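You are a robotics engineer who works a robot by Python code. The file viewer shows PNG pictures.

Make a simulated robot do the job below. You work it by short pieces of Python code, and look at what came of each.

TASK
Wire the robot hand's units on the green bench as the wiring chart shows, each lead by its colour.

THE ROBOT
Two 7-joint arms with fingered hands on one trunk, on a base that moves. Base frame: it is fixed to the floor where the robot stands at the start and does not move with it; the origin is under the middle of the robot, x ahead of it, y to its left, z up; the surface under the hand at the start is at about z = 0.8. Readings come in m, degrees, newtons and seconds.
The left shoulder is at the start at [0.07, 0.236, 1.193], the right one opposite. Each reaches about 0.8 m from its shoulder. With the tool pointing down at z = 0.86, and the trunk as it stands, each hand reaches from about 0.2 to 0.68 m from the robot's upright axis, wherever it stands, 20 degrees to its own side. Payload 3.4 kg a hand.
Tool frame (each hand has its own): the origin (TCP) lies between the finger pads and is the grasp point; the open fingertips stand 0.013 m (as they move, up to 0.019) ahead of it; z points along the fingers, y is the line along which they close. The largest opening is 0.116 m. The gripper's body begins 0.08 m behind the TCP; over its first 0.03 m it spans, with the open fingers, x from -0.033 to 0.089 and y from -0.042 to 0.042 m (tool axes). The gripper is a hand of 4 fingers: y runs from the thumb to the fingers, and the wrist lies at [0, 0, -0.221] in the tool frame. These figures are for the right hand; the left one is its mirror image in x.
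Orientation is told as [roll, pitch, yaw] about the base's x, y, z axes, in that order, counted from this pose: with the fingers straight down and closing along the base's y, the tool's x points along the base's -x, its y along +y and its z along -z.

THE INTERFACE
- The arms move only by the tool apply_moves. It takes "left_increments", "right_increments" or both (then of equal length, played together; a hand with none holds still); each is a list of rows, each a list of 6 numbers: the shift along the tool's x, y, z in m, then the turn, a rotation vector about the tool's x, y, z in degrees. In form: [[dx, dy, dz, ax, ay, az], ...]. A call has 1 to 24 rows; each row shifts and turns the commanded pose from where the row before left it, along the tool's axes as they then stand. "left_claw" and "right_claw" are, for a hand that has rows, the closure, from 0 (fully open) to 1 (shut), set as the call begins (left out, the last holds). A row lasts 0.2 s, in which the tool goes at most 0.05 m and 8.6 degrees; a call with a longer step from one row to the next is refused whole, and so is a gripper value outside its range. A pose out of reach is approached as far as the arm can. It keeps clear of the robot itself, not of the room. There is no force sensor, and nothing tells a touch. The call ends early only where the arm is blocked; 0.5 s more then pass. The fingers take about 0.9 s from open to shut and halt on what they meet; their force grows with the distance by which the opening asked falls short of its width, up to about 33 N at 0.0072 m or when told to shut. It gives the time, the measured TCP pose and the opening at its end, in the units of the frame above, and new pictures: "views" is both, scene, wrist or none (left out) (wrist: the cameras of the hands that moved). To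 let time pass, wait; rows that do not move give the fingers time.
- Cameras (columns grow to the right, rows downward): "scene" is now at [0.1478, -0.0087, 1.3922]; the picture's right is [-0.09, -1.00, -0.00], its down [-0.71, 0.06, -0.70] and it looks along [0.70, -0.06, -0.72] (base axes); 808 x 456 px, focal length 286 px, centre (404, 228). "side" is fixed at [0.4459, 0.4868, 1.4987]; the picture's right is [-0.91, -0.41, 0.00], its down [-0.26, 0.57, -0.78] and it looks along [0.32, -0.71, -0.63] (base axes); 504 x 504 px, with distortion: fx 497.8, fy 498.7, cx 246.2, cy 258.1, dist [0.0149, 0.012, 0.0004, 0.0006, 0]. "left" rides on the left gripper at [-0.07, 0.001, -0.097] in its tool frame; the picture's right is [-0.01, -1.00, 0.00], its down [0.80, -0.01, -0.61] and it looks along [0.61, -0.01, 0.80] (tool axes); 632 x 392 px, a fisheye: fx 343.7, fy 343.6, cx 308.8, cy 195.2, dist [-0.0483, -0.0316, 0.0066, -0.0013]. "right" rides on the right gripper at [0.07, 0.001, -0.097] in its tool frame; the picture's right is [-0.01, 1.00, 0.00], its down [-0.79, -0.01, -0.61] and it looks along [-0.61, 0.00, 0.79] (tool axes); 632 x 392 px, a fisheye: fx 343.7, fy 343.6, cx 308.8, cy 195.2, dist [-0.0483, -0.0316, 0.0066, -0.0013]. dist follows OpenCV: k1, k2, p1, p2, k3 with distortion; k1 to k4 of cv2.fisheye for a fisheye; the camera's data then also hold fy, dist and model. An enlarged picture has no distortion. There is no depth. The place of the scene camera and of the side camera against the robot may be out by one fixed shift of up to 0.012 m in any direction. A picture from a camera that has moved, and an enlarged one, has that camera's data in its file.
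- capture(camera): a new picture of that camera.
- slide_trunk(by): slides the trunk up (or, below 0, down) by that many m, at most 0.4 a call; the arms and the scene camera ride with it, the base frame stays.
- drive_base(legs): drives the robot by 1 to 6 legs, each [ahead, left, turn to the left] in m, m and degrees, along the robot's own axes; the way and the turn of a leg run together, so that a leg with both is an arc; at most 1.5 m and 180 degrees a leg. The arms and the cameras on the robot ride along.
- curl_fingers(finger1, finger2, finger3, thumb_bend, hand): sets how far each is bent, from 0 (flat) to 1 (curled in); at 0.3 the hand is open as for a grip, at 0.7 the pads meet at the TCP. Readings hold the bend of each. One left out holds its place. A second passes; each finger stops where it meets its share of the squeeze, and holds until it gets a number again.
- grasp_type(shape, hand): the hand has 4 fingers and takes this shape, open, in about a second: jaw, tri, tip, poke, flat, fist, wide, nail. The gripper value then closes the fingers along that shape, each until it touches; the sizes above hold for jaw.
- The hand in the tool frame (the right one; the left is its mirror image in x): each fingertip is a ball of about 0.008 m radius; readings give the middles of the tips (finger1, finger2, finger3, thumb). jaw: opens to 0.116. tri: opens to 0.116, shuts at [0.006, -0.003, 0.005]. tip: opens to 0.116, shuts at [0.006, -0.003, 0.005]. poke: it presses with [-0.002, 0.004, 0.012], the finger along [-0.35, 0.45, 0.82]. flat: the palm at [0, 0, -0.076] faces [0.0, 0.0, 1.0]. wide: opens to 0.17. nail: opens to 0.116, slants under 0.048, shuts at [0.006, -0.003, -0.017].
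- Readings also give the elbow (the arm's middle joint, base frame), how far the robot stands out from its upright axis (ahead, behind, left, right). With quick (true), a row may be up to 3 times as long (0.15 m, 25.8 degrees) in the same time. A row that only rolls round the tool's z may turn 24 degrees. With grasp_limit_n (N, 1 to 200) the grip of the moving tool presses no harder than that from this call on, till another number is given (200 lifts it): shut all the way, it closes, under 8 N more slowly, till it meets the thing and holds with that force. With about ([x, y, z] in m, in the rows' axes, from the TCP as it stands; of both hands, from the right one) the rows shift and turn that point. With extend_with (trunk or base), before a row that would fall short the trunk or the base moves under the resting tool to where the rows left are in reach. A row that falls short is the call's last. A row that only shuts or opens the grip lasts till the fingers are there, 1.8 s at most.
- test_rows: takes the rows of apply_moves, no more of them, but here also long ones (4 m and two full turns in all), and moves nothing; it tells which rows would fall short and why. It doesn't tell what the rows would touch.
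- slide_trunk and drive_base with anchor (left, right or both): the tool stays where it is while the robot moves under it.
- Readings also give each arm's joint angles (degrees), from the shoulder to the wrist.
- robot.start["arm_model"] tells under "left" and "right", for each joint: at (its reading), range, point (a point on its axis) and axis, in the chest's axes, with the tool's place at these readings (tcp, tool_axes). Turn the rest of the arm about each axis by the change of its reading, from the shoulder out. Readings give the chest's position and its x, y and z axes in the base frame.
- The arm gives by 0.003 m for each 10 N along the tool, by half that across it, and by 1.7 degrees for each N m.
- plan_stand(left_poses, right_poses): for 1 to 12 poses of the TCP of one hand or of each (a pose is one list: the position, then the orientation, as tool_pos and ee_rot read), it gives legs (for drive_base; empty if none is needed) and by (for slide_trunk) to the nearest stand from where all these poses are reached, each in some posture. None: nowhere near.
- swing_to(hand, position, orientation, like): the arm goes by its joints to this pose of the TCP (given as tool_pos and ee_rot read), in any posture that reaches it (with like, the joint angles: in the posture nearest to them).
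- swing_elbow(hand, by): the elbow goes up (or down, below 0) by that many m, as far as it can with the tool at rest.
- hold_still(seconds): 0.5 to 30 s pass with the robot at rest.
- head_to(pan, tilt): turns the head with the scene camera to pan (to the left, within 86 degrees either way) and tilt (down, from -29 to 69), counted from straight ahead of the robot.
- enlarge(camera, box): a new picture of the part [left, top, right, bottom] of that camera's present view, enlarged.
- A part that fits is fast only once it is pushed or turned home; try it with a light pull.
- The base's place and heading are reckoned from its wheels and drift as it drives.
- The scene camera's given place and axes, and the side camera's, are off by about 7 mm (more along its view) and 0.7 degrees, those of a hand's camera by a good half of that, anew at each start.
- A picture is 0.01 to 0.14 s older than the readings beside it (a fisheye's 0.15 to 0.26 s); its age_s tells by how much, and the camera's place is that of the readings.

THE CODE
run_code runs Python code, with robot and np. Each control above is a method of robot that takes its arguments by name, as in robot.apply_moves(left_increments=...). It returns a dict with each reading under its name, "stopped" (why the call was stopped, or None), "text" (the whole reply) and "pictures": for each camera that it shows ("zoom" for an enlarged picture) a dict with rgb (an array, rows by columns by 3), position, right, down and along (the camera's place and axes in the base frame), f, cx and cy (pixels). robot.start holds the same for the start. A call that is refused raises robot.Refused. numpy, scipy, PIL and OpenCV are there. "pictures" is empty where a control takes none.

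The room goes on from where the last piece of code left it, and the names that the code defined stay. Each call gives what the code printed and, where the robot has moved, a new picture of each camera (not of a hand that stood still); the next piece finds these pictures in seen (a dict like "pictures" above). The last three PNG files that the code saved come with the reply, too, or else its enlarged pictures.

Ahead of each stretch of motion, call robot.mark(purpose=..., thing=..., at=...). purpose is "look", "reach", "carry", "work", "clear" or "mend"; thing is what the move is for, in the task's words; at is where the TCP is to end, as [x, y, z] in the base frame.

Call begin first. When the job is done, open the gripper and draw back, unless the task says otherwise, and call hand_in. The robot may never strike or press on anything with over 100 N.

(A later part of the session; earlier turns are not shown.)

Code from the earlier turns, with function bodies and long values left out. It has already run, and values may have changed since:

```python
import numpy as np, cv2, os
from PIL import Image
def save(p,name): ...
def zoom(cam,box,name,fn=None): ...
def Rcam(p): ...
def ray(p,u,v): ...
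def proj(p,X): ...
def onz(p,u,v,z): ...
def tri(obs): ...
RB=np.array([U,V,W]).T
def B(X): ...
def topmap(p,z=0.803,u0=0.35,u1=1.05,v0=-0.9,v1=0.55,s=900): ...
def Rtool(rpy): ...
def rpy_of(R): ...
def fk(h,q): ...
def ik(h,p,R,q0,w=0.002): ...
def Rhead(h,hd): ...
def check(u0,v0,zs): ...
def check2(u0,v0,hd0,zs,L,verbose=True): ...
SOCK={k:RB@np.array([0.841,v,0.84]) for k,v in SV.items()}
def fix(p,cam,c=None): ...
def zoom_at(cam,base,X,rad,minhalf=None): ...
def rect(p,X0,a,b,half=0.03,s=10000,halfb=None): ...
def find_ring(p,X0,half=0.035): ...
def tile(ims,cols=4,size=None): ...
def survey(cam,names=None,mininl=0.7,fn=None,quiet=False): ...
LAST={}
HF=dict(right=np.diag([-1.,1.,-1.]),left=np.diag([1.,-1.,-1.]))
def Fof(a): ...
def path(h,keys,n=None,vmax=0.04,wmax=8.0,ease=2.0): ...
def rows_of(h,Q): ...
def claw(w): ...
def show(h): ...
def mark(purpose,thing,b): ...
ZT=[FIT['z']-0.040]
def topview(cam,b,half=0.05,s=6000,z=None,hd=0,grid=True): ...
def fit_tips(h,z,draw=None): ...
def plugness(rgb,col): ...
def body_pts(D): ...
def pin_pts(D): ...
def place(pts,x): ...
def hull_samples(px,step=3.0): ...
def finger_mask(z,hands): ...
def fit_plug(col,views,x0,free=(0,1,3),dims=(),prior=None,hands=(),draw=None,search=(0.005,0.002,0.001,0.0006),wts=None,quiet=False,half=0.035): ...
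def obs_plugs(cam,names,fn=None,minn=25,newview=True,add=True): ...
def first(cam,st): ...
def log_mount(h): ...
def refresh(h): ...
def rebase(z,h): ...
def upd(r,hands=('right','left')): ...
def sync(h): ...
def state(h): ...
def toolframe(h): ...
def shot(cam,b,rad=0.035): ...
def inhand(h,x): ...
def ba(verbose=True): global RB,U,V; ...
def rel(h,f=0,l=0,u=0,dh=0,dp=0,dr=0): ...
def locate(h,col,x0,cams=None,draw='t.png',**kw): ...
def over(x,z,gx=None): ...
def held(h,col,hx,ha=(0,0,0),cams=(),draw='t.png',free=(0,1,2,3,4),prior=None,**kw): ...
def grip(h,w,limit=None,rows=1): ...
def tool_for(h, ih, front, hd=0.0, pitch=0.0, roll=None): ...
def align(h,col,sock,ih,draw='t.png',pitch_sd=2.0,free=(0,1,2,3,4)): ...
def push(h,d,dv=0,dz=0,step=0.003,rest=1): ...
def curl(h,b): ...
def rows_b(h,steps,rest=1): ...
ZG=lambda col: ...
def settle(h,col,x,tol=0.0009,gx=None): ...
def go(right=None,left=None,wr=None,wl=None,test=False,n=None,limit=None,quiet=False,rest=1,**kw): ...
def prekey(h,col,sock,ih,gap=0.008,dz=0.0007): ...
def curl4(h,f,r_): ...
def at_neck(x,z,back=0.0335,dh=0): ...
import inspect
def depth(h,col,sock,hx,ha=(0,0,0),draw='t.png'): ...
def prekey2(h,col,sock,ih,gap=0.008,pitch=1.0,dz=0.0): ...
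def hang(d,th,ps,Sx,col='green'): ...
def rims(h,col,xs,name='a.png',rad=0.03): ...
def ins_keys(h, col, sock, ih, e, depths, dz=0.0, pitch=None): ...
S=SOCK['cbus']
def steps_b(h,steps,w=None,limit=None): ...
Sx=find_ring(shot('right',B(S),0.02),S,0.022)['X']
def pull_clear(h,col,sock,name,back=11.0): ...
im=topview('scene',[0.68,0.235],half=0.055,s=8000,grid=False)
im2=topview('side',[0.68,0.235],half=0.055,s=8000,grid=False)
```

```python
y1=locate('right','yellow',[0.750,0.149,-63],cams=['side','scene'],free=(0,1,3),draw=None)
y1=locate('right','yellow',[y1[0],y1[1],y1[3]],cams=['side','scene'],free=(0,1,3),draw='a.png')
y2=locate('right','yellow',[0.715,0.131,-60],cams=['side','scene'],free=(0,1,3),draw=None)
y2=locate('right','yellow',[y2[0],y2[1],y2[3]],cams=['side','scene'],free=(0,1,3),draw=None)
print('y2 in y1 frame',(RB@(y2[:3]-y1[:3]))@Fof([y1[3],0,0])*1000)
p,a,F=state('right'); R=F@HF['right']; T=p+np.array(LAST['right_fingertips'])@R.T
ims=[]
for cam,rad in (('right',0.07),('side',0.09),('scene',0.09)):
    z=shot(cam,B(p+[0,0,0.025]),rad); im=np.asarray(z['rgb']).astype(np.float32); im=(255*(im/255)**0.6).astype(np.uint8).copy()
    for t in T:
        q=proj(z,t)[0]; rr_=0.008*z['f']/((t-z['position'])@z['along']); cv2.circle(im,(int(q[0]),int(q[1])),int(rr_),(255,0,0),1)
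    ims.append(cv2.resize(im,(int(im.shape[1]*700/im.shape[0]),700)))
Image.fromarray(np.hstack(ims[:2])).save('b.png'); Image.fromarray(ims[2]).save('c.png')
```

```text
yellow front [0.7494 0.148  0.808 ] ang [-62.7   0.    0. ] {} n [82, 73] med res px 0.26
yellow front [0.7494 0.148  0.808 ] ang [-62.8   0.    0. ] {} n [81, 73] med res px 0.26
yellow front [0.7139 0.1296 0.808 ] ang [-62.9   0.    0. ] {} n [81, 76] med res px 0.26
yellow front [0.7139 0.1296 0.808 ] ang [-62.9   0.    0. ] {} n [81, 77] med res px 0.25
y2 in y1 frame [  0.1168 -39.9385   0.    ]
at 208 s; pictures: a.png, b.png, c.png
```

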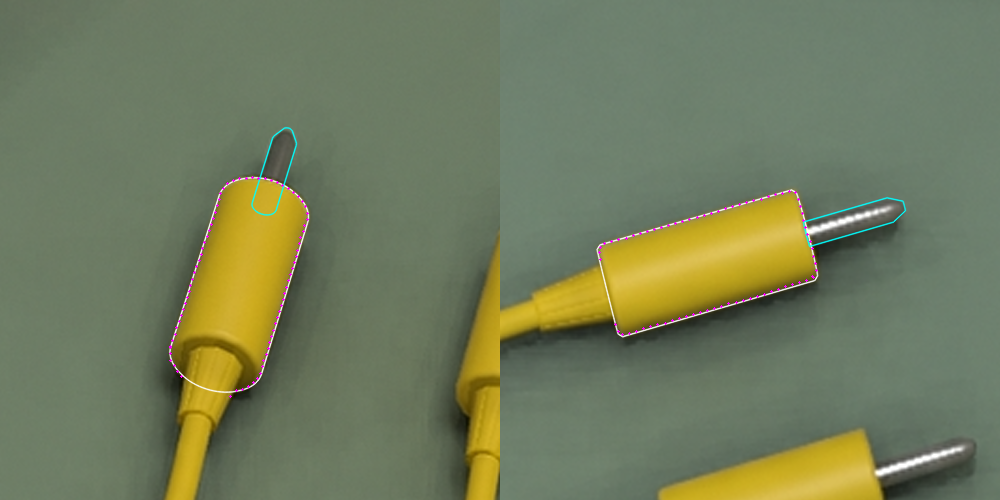

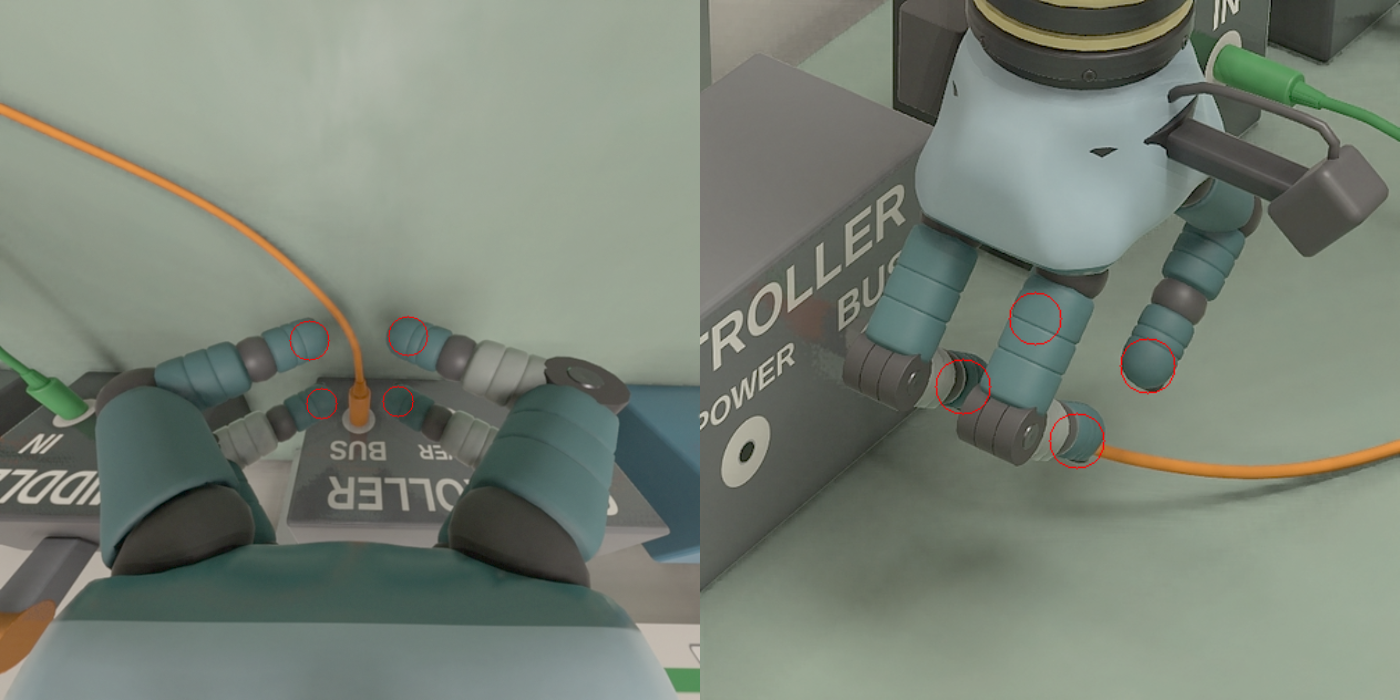

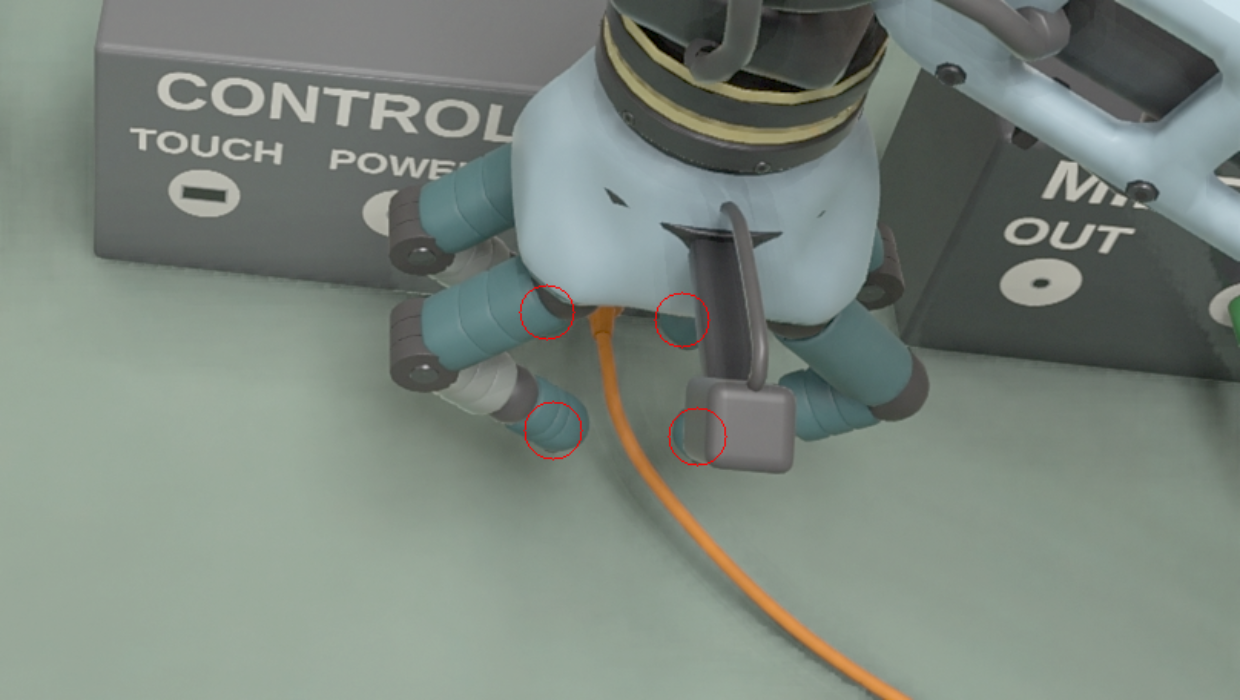

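```python
am=robot.start['arm_model']['right']
try:
    print([ (j['range']) for j in am['joints']])
except Exception as e: print(am)
y1[3]=y1[3]%360; k=over(y1,0.812,gx=0.037); print(k)
keys=[[0.735,-0.06,0.868,30,0,0],[0.70,0.05,0.885,150,0,0],[0.72,0.165,0.86,270,0,0],[k[0],k[1],0.83,k[3]-3,0,0],list(k)+[0,0]]
go(right=keys,test=True)
```

```text
{'at': [-9.26, 140.06, 30.75, 110.92, -39.11, 84.32, 126.84], 'range': [[-66.0, 170.0], [-23.0, 147.0], [-147.0, 147.0], [2.0, 144.0], [-164.0, 164.0], [-115.0, 115.0], [-172.0, 172.0]], 'point': [[0.0672, -0.1688, 0.0003], [0.0672, -0.2357, 0.0003], [0.0772, -0.2883, 0.0625], [0.1263, -0.4, 0.2128], [0.2163, -0.3553, 0.2258], [0.3809, -0.2325, 0.2061], [0.3812, -0.2325, 0.1511]], 'axis': [[0.0, -1.0, 0.0003], [-0.9873, 0.0001, 0.1586], [0.1216, -0.6418, 0.7572], [-0.4172, 0.6591, 0.6257], [0.7978, 0.5953, -0.0951], [-0.5982, 0.8013, -0.003], [0.0049, -0.0001, -1.0]], 'slides': [False, False, False, False, False, False, False], 'tcp': [0.382, -0.2325, -0.0153], 'tool_axes': [[-1.0, 0.0016, -0.0049], [0.0016, 1.0, -0.0001], [0.0049, -0.0001, -1.0]]}
[np.float64(0.7324747972920888), np.float64(0.1809084511014498), 0.812, np.float64(297.2280010688023)]
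39 rows: every row is in reach
right fingertips at the last pose, as now bent (base frame): [[0.77, 0.041, 0.83], [0.779, 0.004, 0.83], [0.742, -0.005, 0.83], [0.733, 0.032, 0.831]]
at 208 s; pictures: scene, side
```

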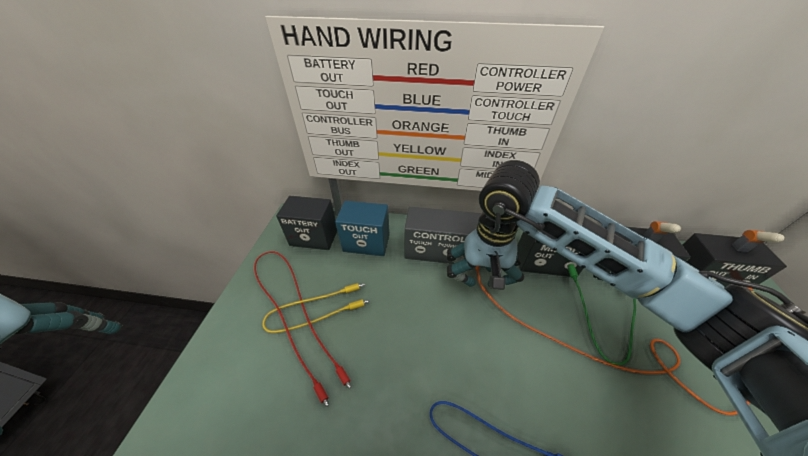

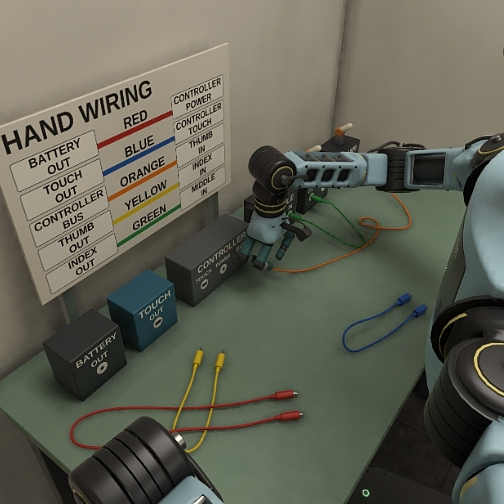

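```python
ih0=(np.array([0.0375,-0.0005,0.0130]),np.array([0.0,2.0,0.]))
kp=prekey2('right','yellow','idxin',ih0,gap=0.007,pitch=1.0)
for H in (1.0,1.08):
    carry=[[k[0],k[1],0.791,k[3],0,0],[k[0],k[1]-0.01,0.83,k[3]-3,0,0],[0.72,0.08,0.90,270,0,0],[0.69,-0.06,H,200,0,0],[0.68,-0.20,H,120,0,0],[0.70,-0.37,0.90,35,0,0],[0.755,-0.435,0.835,5,0,0],kp]
    Q=path('right',keys+carry,vmax=0.04,wmax=8); idx=np.linspace(0,len(Q)-1,25).round().astype(int)
    print(H,robot.test_rows(right_increments=rows_of('right',Q[idx]))['text'][:600])
```

```text
1.0 every row is in reach
right fingertips at the last pose, as now bent (base frame): [[0.65, -0.574, 0.844], [0.687, -0.582, 0.845], [0.679, -0.619, 0.845], [0.642, -0.611, 0.845]]
1.08 every row is in reach
right fingertips at the last pose, as now bent (base frame): [[0.65, -0.574, 0.844], [0.687, -0.582, 0.845], [0.679, -0.619, 0.844], [0.642, -0.611, 0.845]]
at 208 s; pictures: scene, side
```

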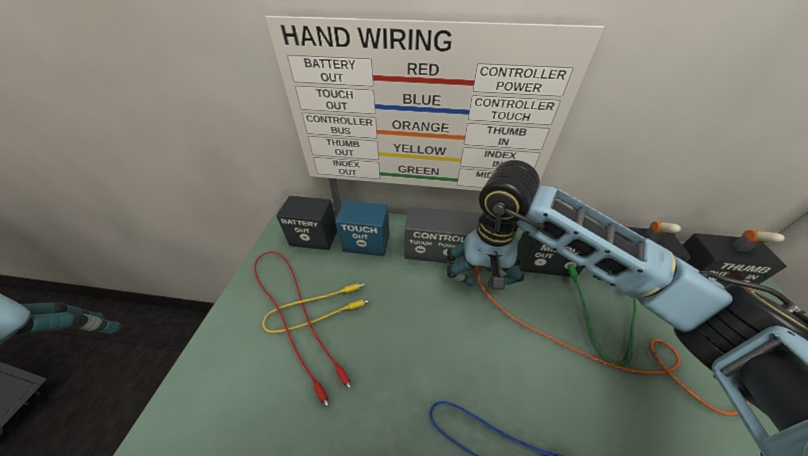

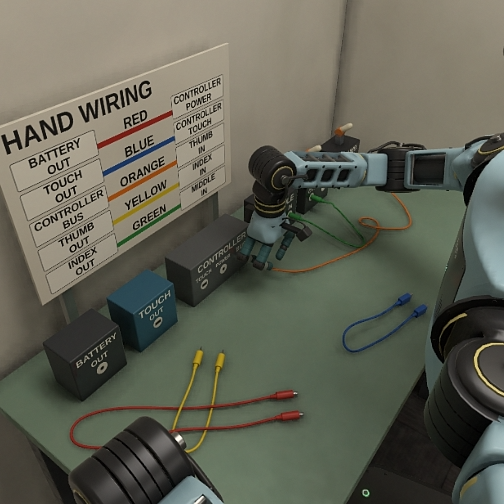

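```python
mark('reach','yellow lead, first plug',[k[0],k[1],0.791])
go(right=keys,wr=0.019,rest=2,wmax=8.4)
y1,ih=settle('right','yellow',y1); y1[3]%=360
```

```text
right B [0.7339 0.1824 0.8131] ang [296.81   0.07  -0.11] w 0.0179 q [78.3, -6.9, -90.6, 60.9, -100.6, 85.0, -126.3] elbow [ 0.65 -0.11  1.07] chest z 1.121
   tips [[19.3, 17.8, -17.0], [-19.5, 17.3, -16.5], [-19.0, -16.9, -17.0], [18.8, -17.5, -17.1]]
yellow front [0.7485 0.1505 0.8059] ang [297.7   0.    0. ] {} n [103] med res px 0.24
in hand [35.04 -1.31 -7.13] [ 0.89 -0.07  0.11]
at 217 s; pictures: scene, right, side, t.png
```

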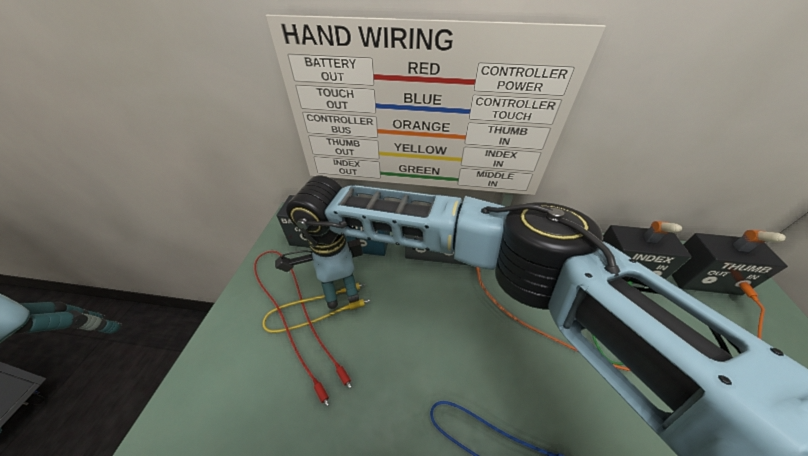

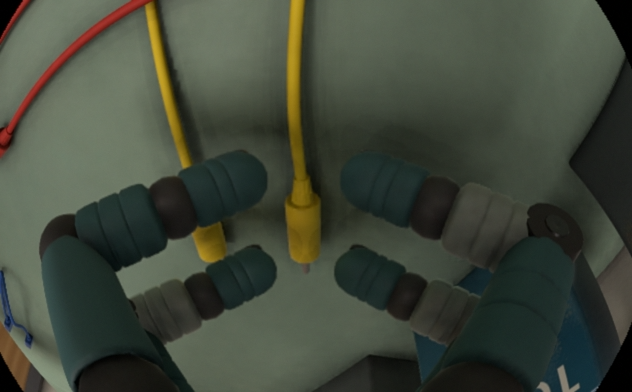

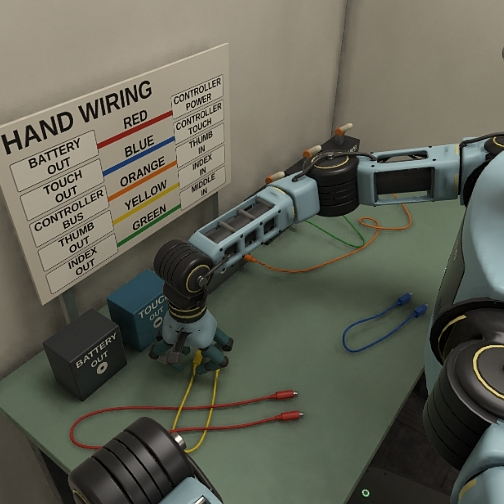

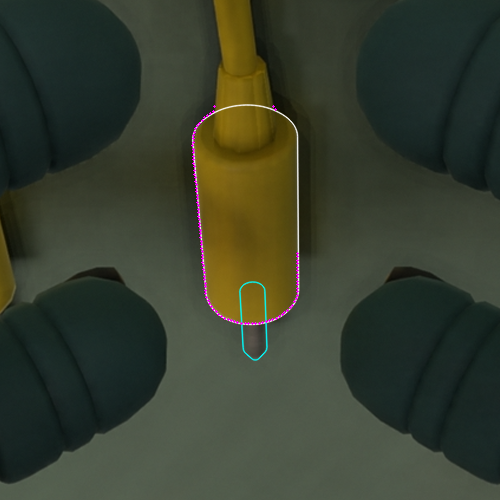

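```python
k=over(y1,0.7905,gx=0.0375)
go(right=[list(k)+[0,0]],vmax=0.008,ease=1,rest=1)
grip('right',0.0055,limit=200,rows=4)
x,ih,zs=held('right','yellow',np.array([0.037,0,0.0155]),(0,0,0),prior={4:1.0})
```

```text
right B [0.7317 0.1832 0.7917] ang [297.78   0.21   0.27] w 0.0181 q [76.3, -7.3, -92.1, 60.0, -101.8, 82.5, -127.2] elbow [ 0.65 -0.11  1.06] chest z 1.1217
   tips [[19.3, 17.8, -17.0], [-19.5, 17.3, -16.5], [-19.0, -16.9, -17.0], [18.8, -17.5, -17.1]]
right B [0.7318 0.1832 0.7914] ang [297.79   0.1    0.29] w 0.0041 q [76.3, -7.3, -92.2, 59.9, -101.9, 82.5, -127.2] elbow [ 0.65 -0.11  1.06] chest z 1.1217
   tips [[19.3, 6.4, -19.3], [-19.4, 11.5, -17.9], [-18.9, -11.8, -18.2], [19.2, -7.6, -19.4]]
yellow front [0.7488 0.1498 0.8074] ang [-62.2  -0.3   0.3] {} n [62] med res px 0.22
in hand mm [37.43 -0.44 16.04] ang [-0.03 -0.42  0.  ] clock 219.8
at 220 s; pictures: scene, right, side, t.png
```

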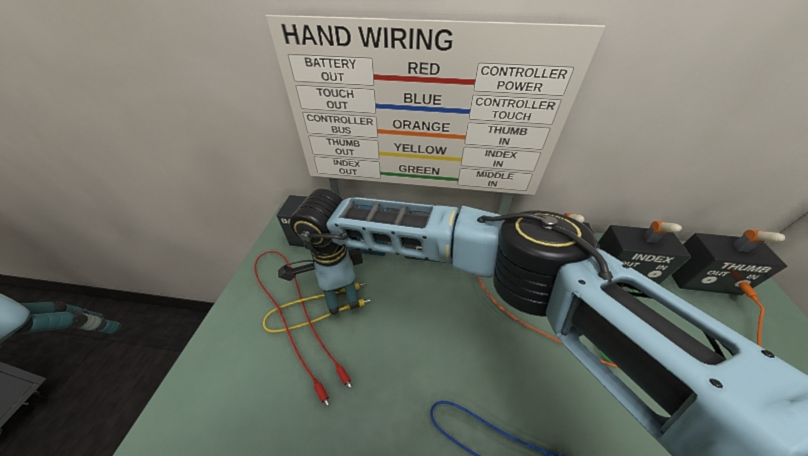

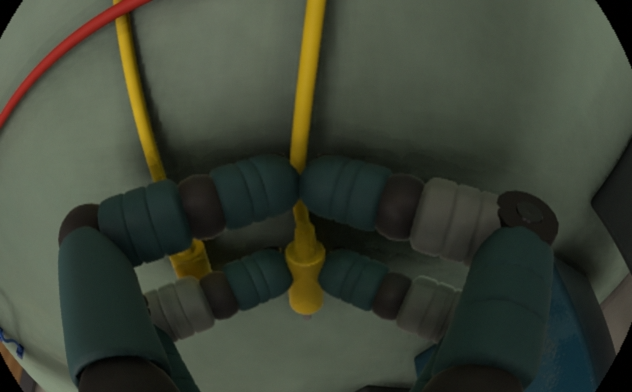

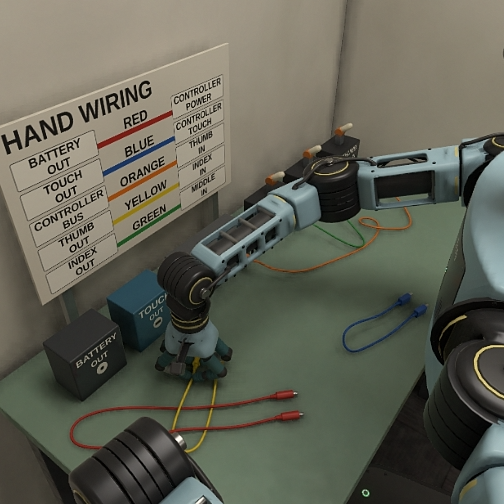

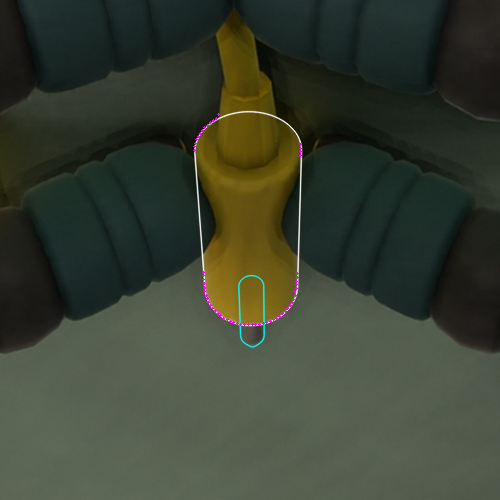

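```python
p,a,F=state('right'); b=B(p)
mark('carry','yellow plug to INDEX IN',kp)
keys=[[b[0],b[1],b[2]+0.012,a[0],0,0],[b[0],b[1]-0.02,0.828,a[0]-5,0,0],[0.722,0.08,0.875,275,0,0],[0.705,0.0,0.95,245,0,0]]
go(right=keys,vmax=0.015,wmax=6,ease=2,rest=1)
x,ih,zs=held('right','yellow',np.array([0.037,0,0.013]),(0,0,0),prior={4:4.0})
im=topview('side',[0.67,0.16],half=0.2,s=2400,grid=False); Image.fromarray(im).save('b.png')
```

```text
right B [ 0.7049 -0.0008  0.9491] ang [245.05  -0.28  -0.2 ] w 0.0051 q [86.2, 32.9, -76.9, 111.3, -88.7, 101.5, -64.5] elbow [ 0.68 -0.3   1.11] chest z 1.1204
   tips [[19.3, 11.2, -16.9], [-18.8, 11.4, -17.1], [-18.9, -11.4, -17.5], [18.7, -11.3, -16.9]]
yellow front [ 0.6881 -0.0358  0.9633] ang [-115.    -4.4   -0.2] {} n [72] med res px 0.22
in hand mm [38.93 -0.55 13.99] ang [-0.02 -4.09  0.  ] clock 224.6
at 225 s; pictures: scene, right, side, t.png, b.png
```

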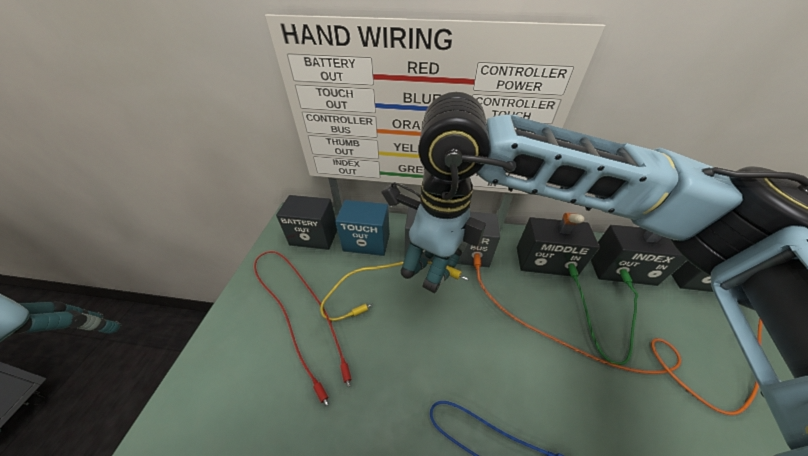

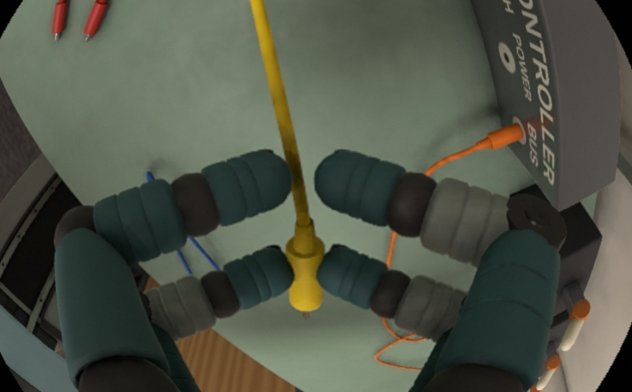

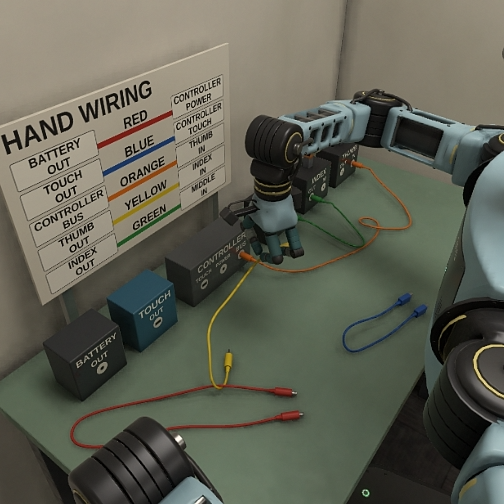

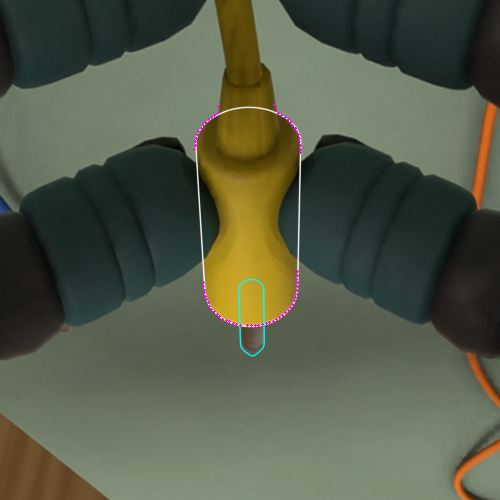

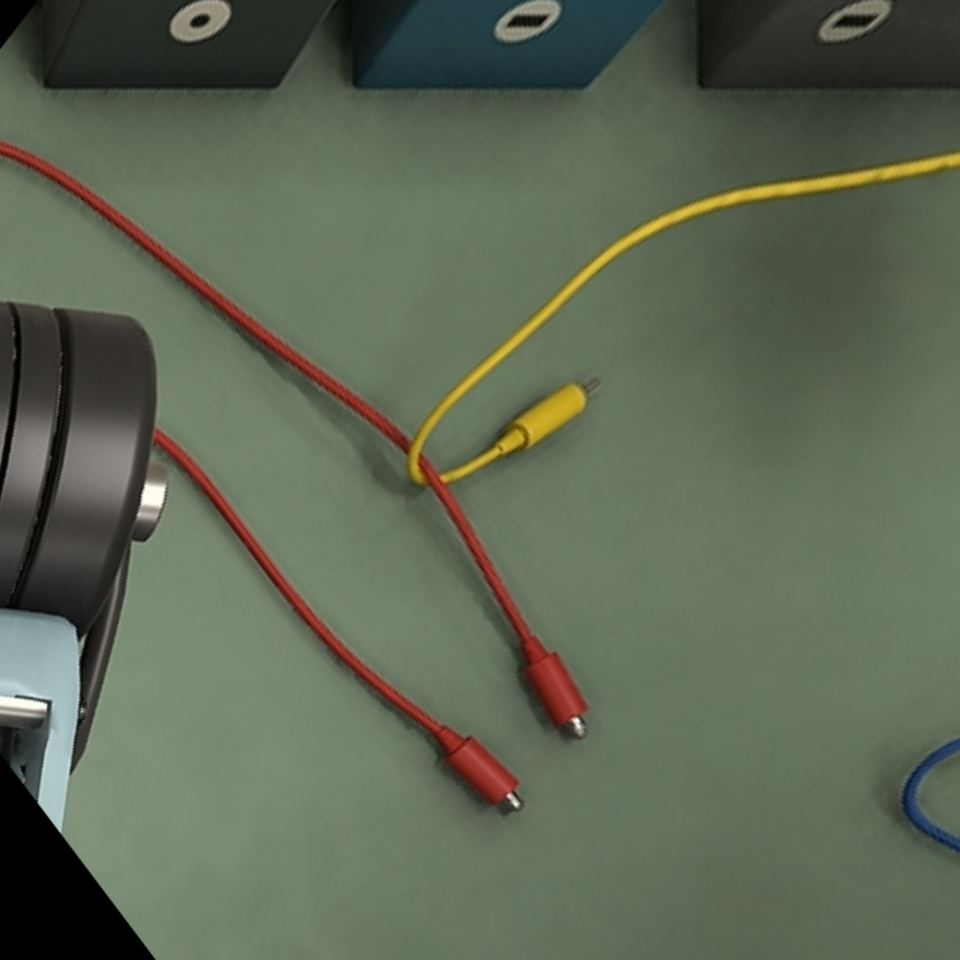

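```python
for H in (1.17,1.14):
    keys=[[0.69,-0.01,1.05,215,0,0],[0.675,-0.03,H-0.02,180,0,0],[0.665,-0.10,H,150,0,0],[0.665,-0.22,H-0.05,105,0,0],[0.69,-0.36,0.96,45,0,0],[0.755,-0.435,0.84,5,0,0],kp]
    go(right=keys,test=True,vmax=0.02,wmax=7)
```

```text
44 rows: right hand would fall short: row 14, 15, 16 (row 14: joint 1, 6 at its end (1 is at the shoulder); short by 0.018 m and 5.0 degrees; another posture of the arm reaches the last pose; with extend_with the robot looks for a place from which the rows are in reach)
right fingertips at the last pose, as now bent (base frame): [[0.649, -0.581, 0.844], [0.686, -0.589, 0.845], [0.681, -0.611, 0.845], [0.644, -0.603, 0.844]]
43 rows: every row is in reach
right fingertips at the last pose, as now bent (base frame): [[0.649, -0.581, 0.845], [0.686, -0.589, 0.845], [0.681, -0.611, 0.845], [0.644, -0.603, 0.845]]
at 225 s; pictures: scene, side
```

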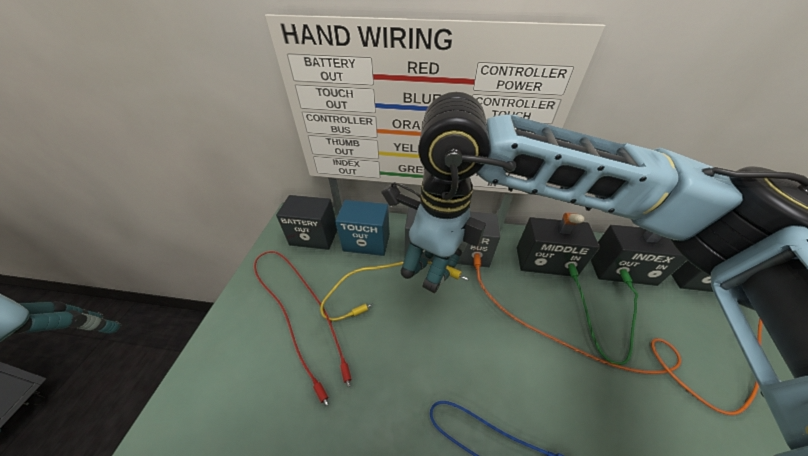

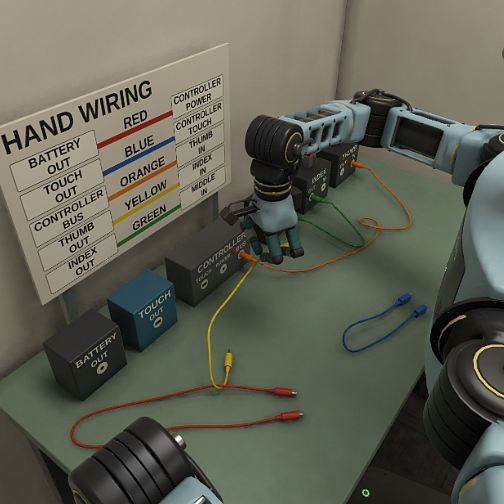

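```python
keys=[[0.69,-0.01,1.05,215,0,0],[0.677,-0.025,1.12,183,0,0],[0.668,-0.06,1.138,165,0,0]]
go(right=keys,vmax=0.018,wmax=7,ease=2,rest=1)
x,ih,zs=held('right','yellow',ih[0],ih[1],prior={4:8.0})
im=topview('side',[0.67,0.10],half=0.2,s=2400,grid=False); Image.fromarray(im).save('b.png')
```

```text
right B [ 0.6658 -0.059   1.1378] ang [165.12   0.3   -0.09] w 0.0051 q [126.6, 41.2, -86.0, 108.6, -54.1, 106.3, 10.9] elbow [ 0.62 -0.35  1.26] chest z 1.1218
   tips [[19.3, 11.2, -16.9], [-18.8, 11.4, -17.1], [-19.3, -10.8, -17.9], [18.7, -11.3, -16.9]]
yellow front [ 0.6282 -0.0485  1.1515] ang [165.1  -3.8  -0.1] {} n [0] med res px 0.00
in hand mm [38.93 -0.55 13.99] ang [-0.02 -4.09  0.  ] clock 228.9
at 229 s; pictures: scene, right, side, t.png, b.png
```

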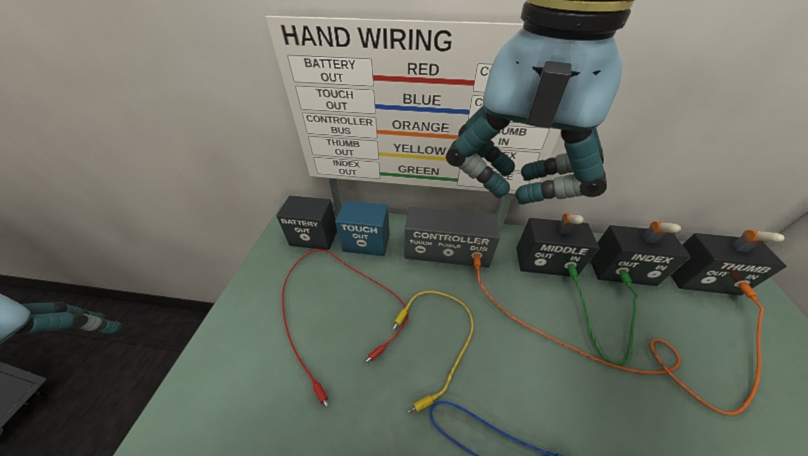

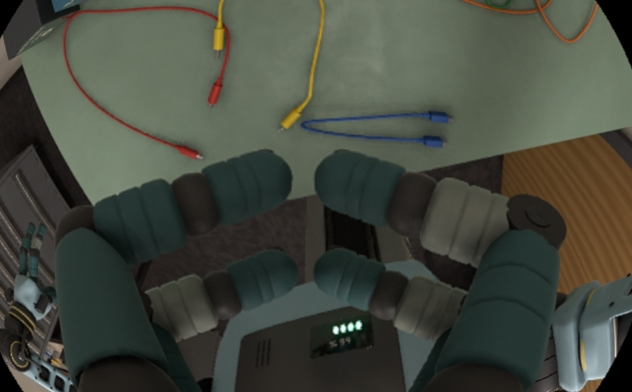

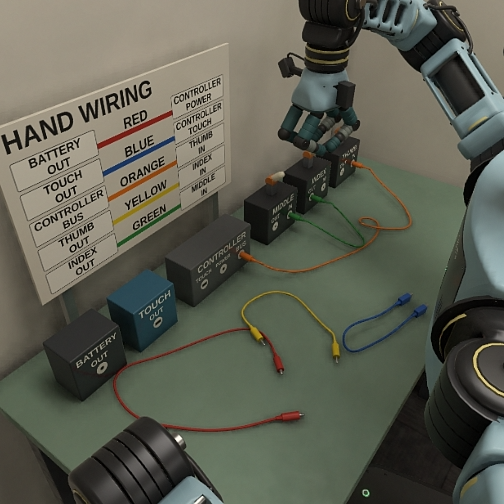

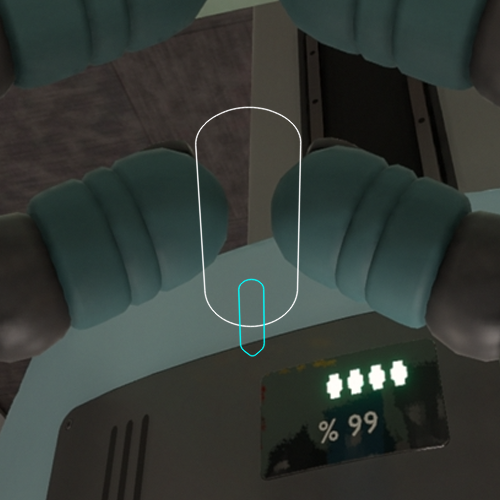

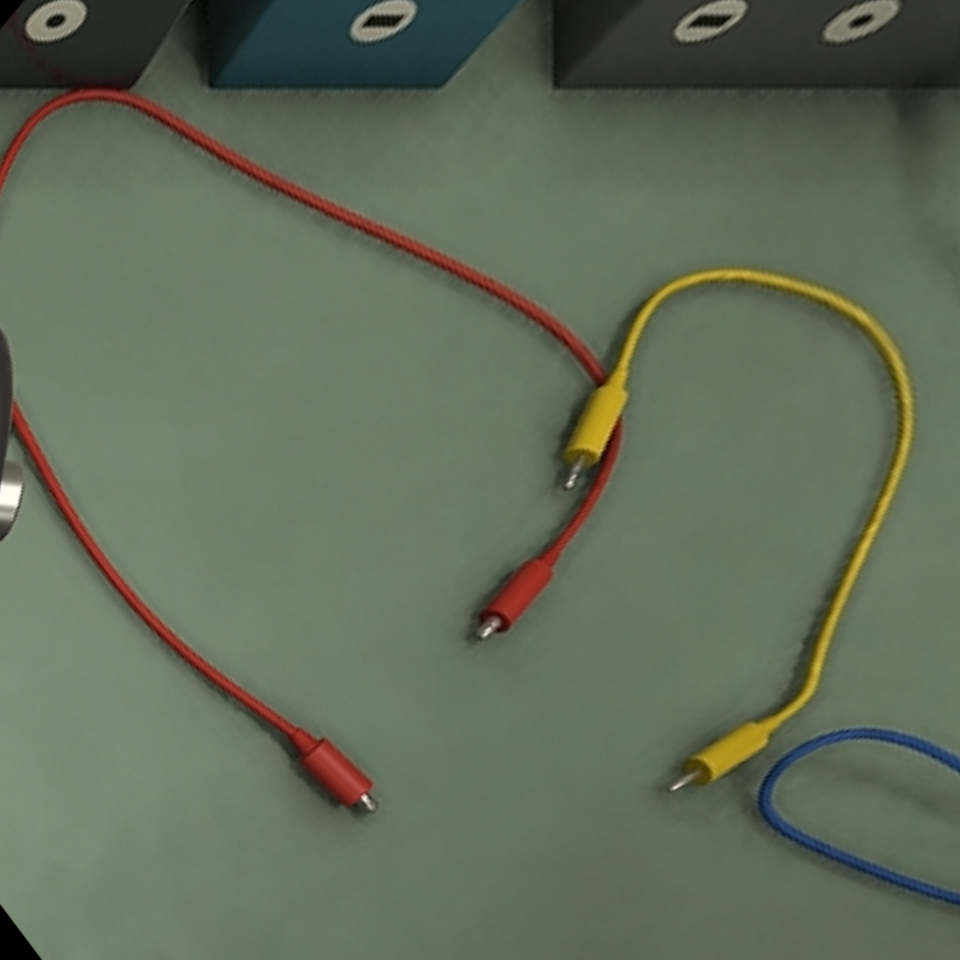

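```python
yA=locate('right','yellow',[0.549,0.010,121],cams=['side','scene'],free=(0,1,3),draw=None)
yA=locate('right','yellow',[yA[0],yA[1],yA[3]],cams=['side','scene'],free=(0,1,3),draw='t.png')
def foot(x,cam='scene',w=0.019,gx=0.0375,half=0.06,s=7000):
    k=over(x,0.79,gx=gx); im=topview(cam,k[:2],half=half,s=s,z=ZT[0]+0.003,grid=False).copy(); n=im.shape[0]; F=Fof([x[3],0,0])
    for fx in (0.019,-0.019):
        for fy in (1,-1):
            d=B(F@np.array([fx,fy*(w/2+0.008),0])); cv2.circle(im,(int((n-1)/2-d[1]*s),int((n-1)/2-d[0]*s)),int(0.008*s),(255,0,255),1)
    return im
Image.fromarray(np.hstack([foot(yA,'scene'),foot(yA,'side')])).save('a.png')
```

```text
yellow front [0.5485 0.0093 0.808 ] ang [123.4   0.    0. ] {} n [76, 100] med res px 0.48
yellow front [0.5485 0.0093 0.808 ] ang [123.3   0.    0. ] {} n [76, 101] med res px 0.49
at 229 s; pictures: t.png, a.png
```

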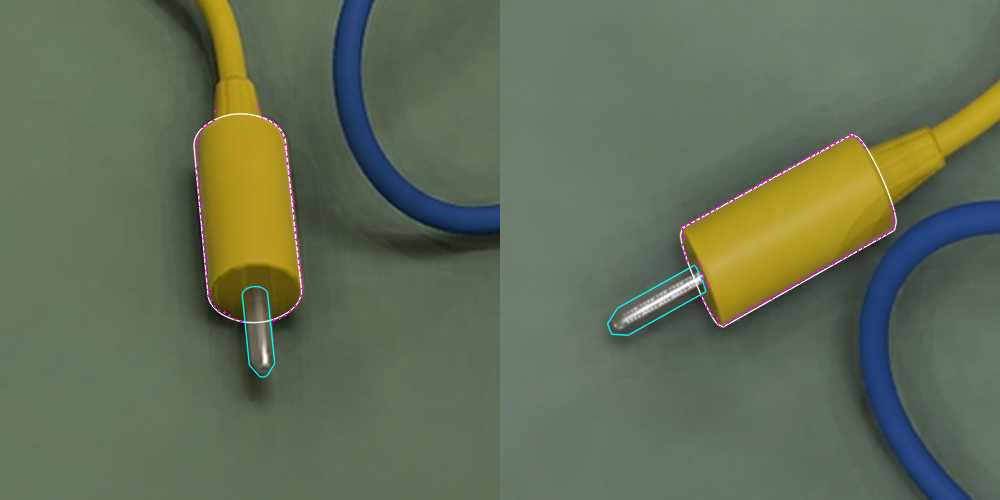

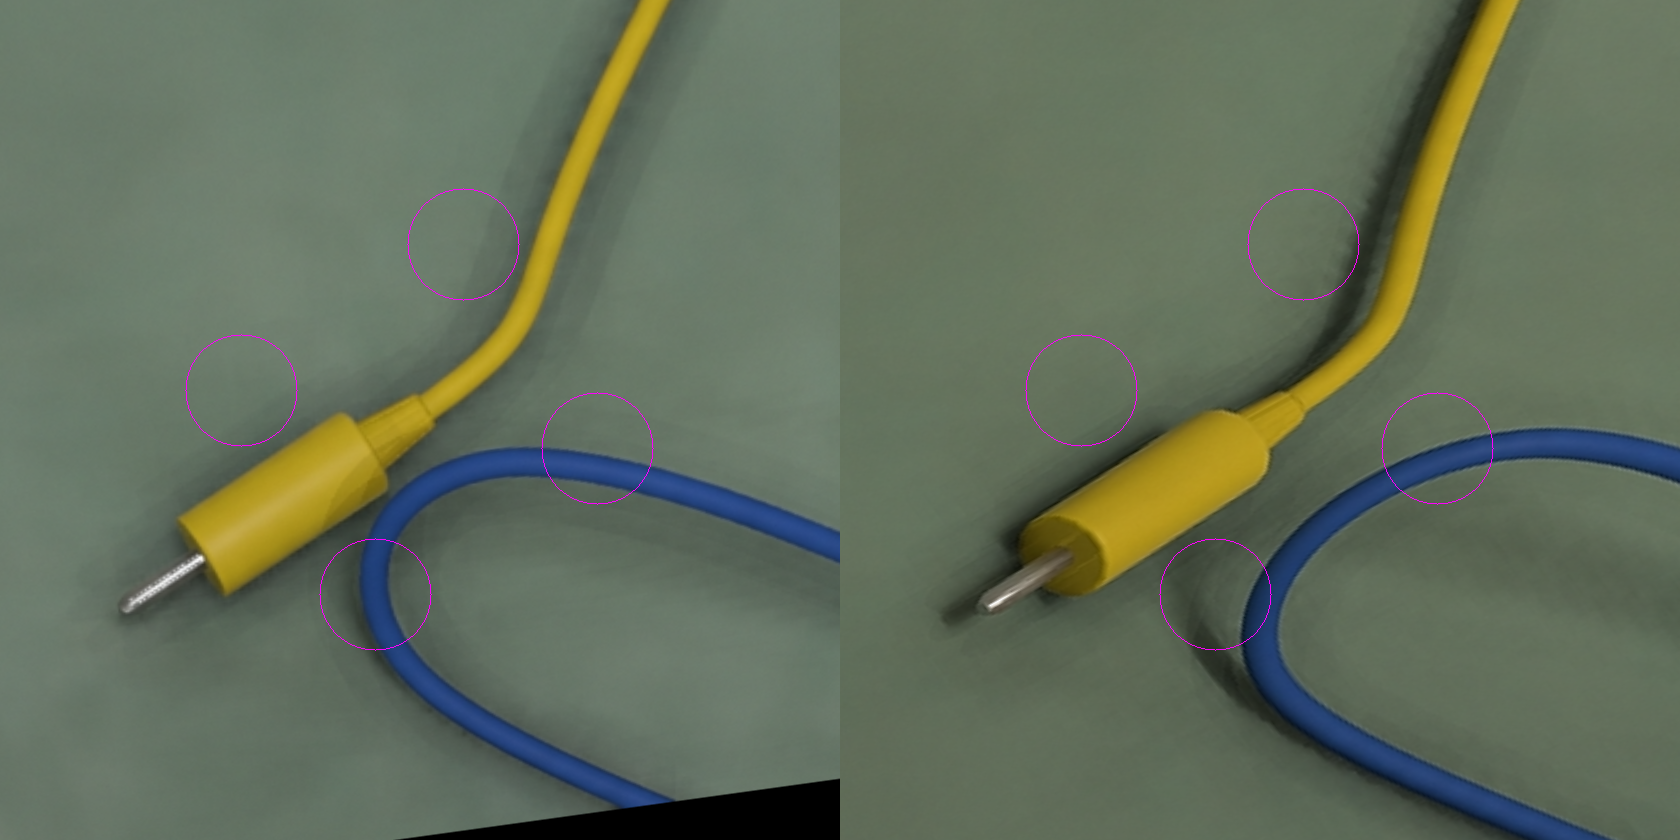

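```python
yB=locate('right','yellow',[0.679,0.058,155],cams=['side','scene'],free=(0,1,2,3,4),draw=None)
zs=[shot(c_,B(place(np.array([[-0.01,0,0]]),yB)[0]),0.04) for c_ in ('side','scene')]
yB,D,ims=fit_plug('yellow',zs,yB,free=(0,1,2,3,4),draw='t.png')
Image.fromarray(np.hstack([foot(yB,'scene'),foot(yB,'side')])).save('a.png')
```

```text
yellow front [0.6796 0.0576 0.8081] ang [156.3   1.9   0. ] {} n [59, 72] med res px 0.25
yellow front [0.6797 0.0576 0.8081] ang [156.3   1.9   0. ] {} n [58, 72] med res px 0.25
at 229 s; pictures: t.png, a.png
```

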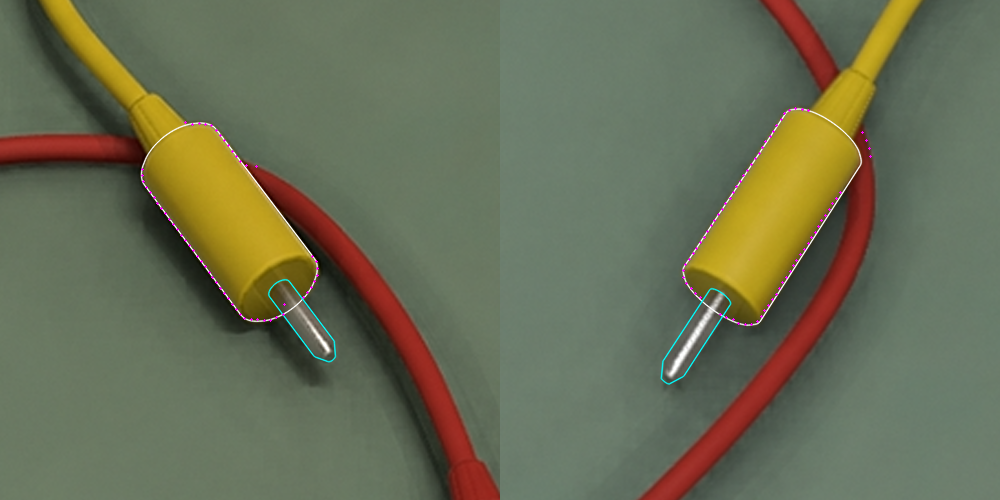

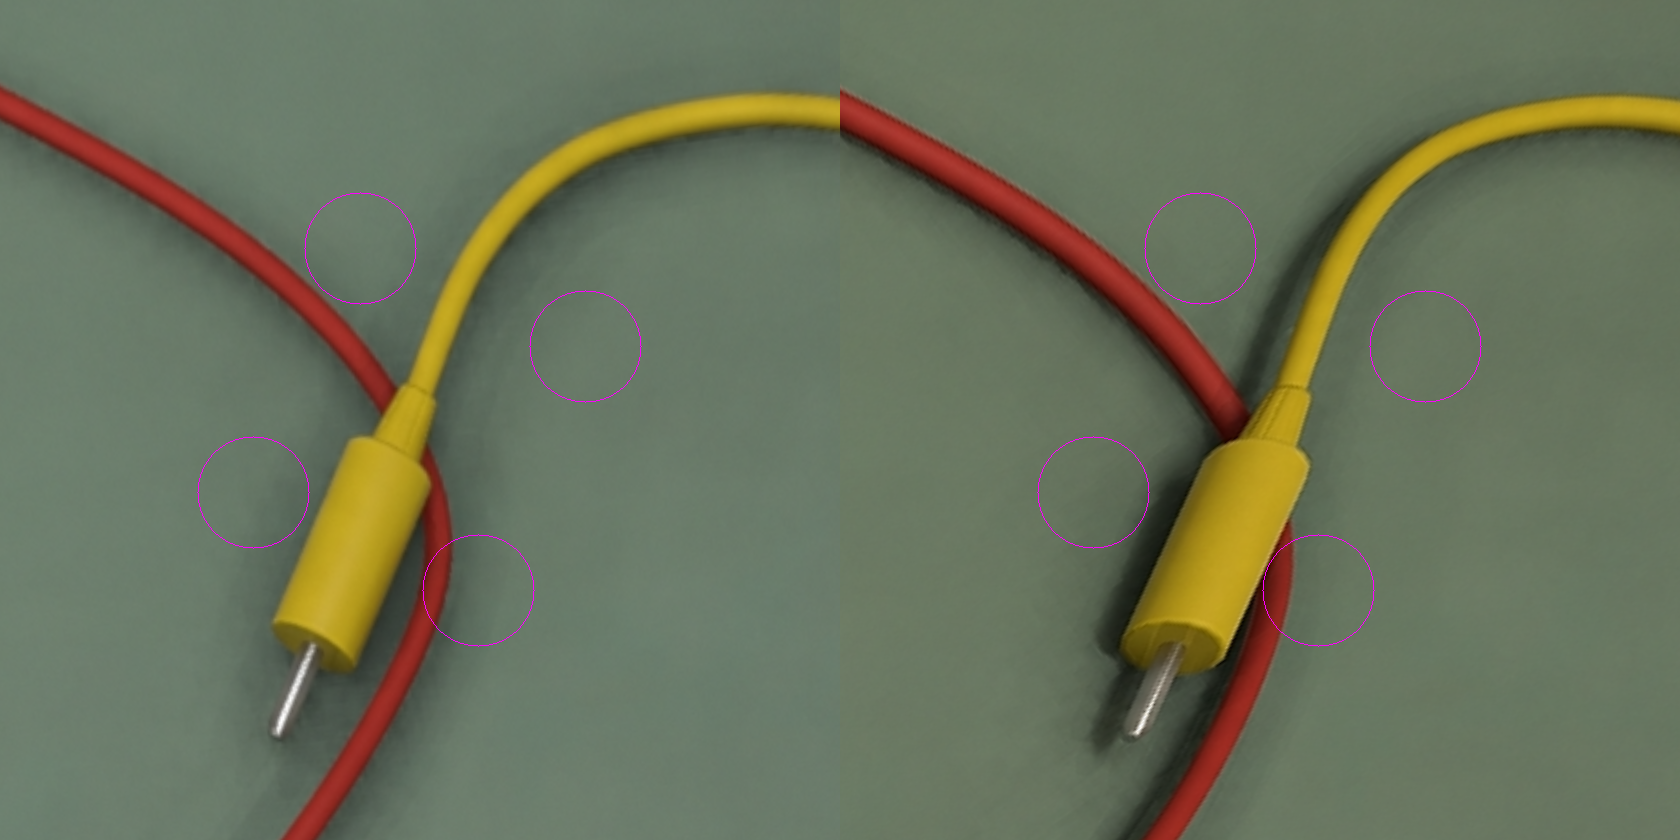

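```python
yB=np.r_[yB[:4],0,0]; k=over(yB,0.812,gx=0.0375)
mark('mend','yellow lead, fallen plug',[k[0],k[1],0.791])
keys=[[0.70,0.025,0.95,158,0,0],[k[0],k[1],0.84,k[3],0,0],list(k)+[0,0]]
go(right=keys,wr=0.021,rest=2)
yB,ih=settle('right','yellow',yB)
```

```text
right B [0.7147 0.0415 0.8123] ang [156.43  -0.12   0.03] w 0.0208 q [96.9, 21.0, -112.8, 100.8, -87.2, 68.8, 23.9] elbow [ 0.69 -0.25  1.15] chest z 1.1217
   tips [[19.2, 19.2, -15.8], [-18.2, 19.0, -17.3], [-19.8, -18.3, -18.6], [18.9, -19.3, -18.0]]
yellow front [0.6797 0.0587 0.8041] ang [156.6   0.    0. ] {} n [128] med res px 0.27
in hand [38.92 -1.75 -8.27] [ 0.15  0.12 -0.03]
at 232 s; pictures: scene, right, side, t.png
```

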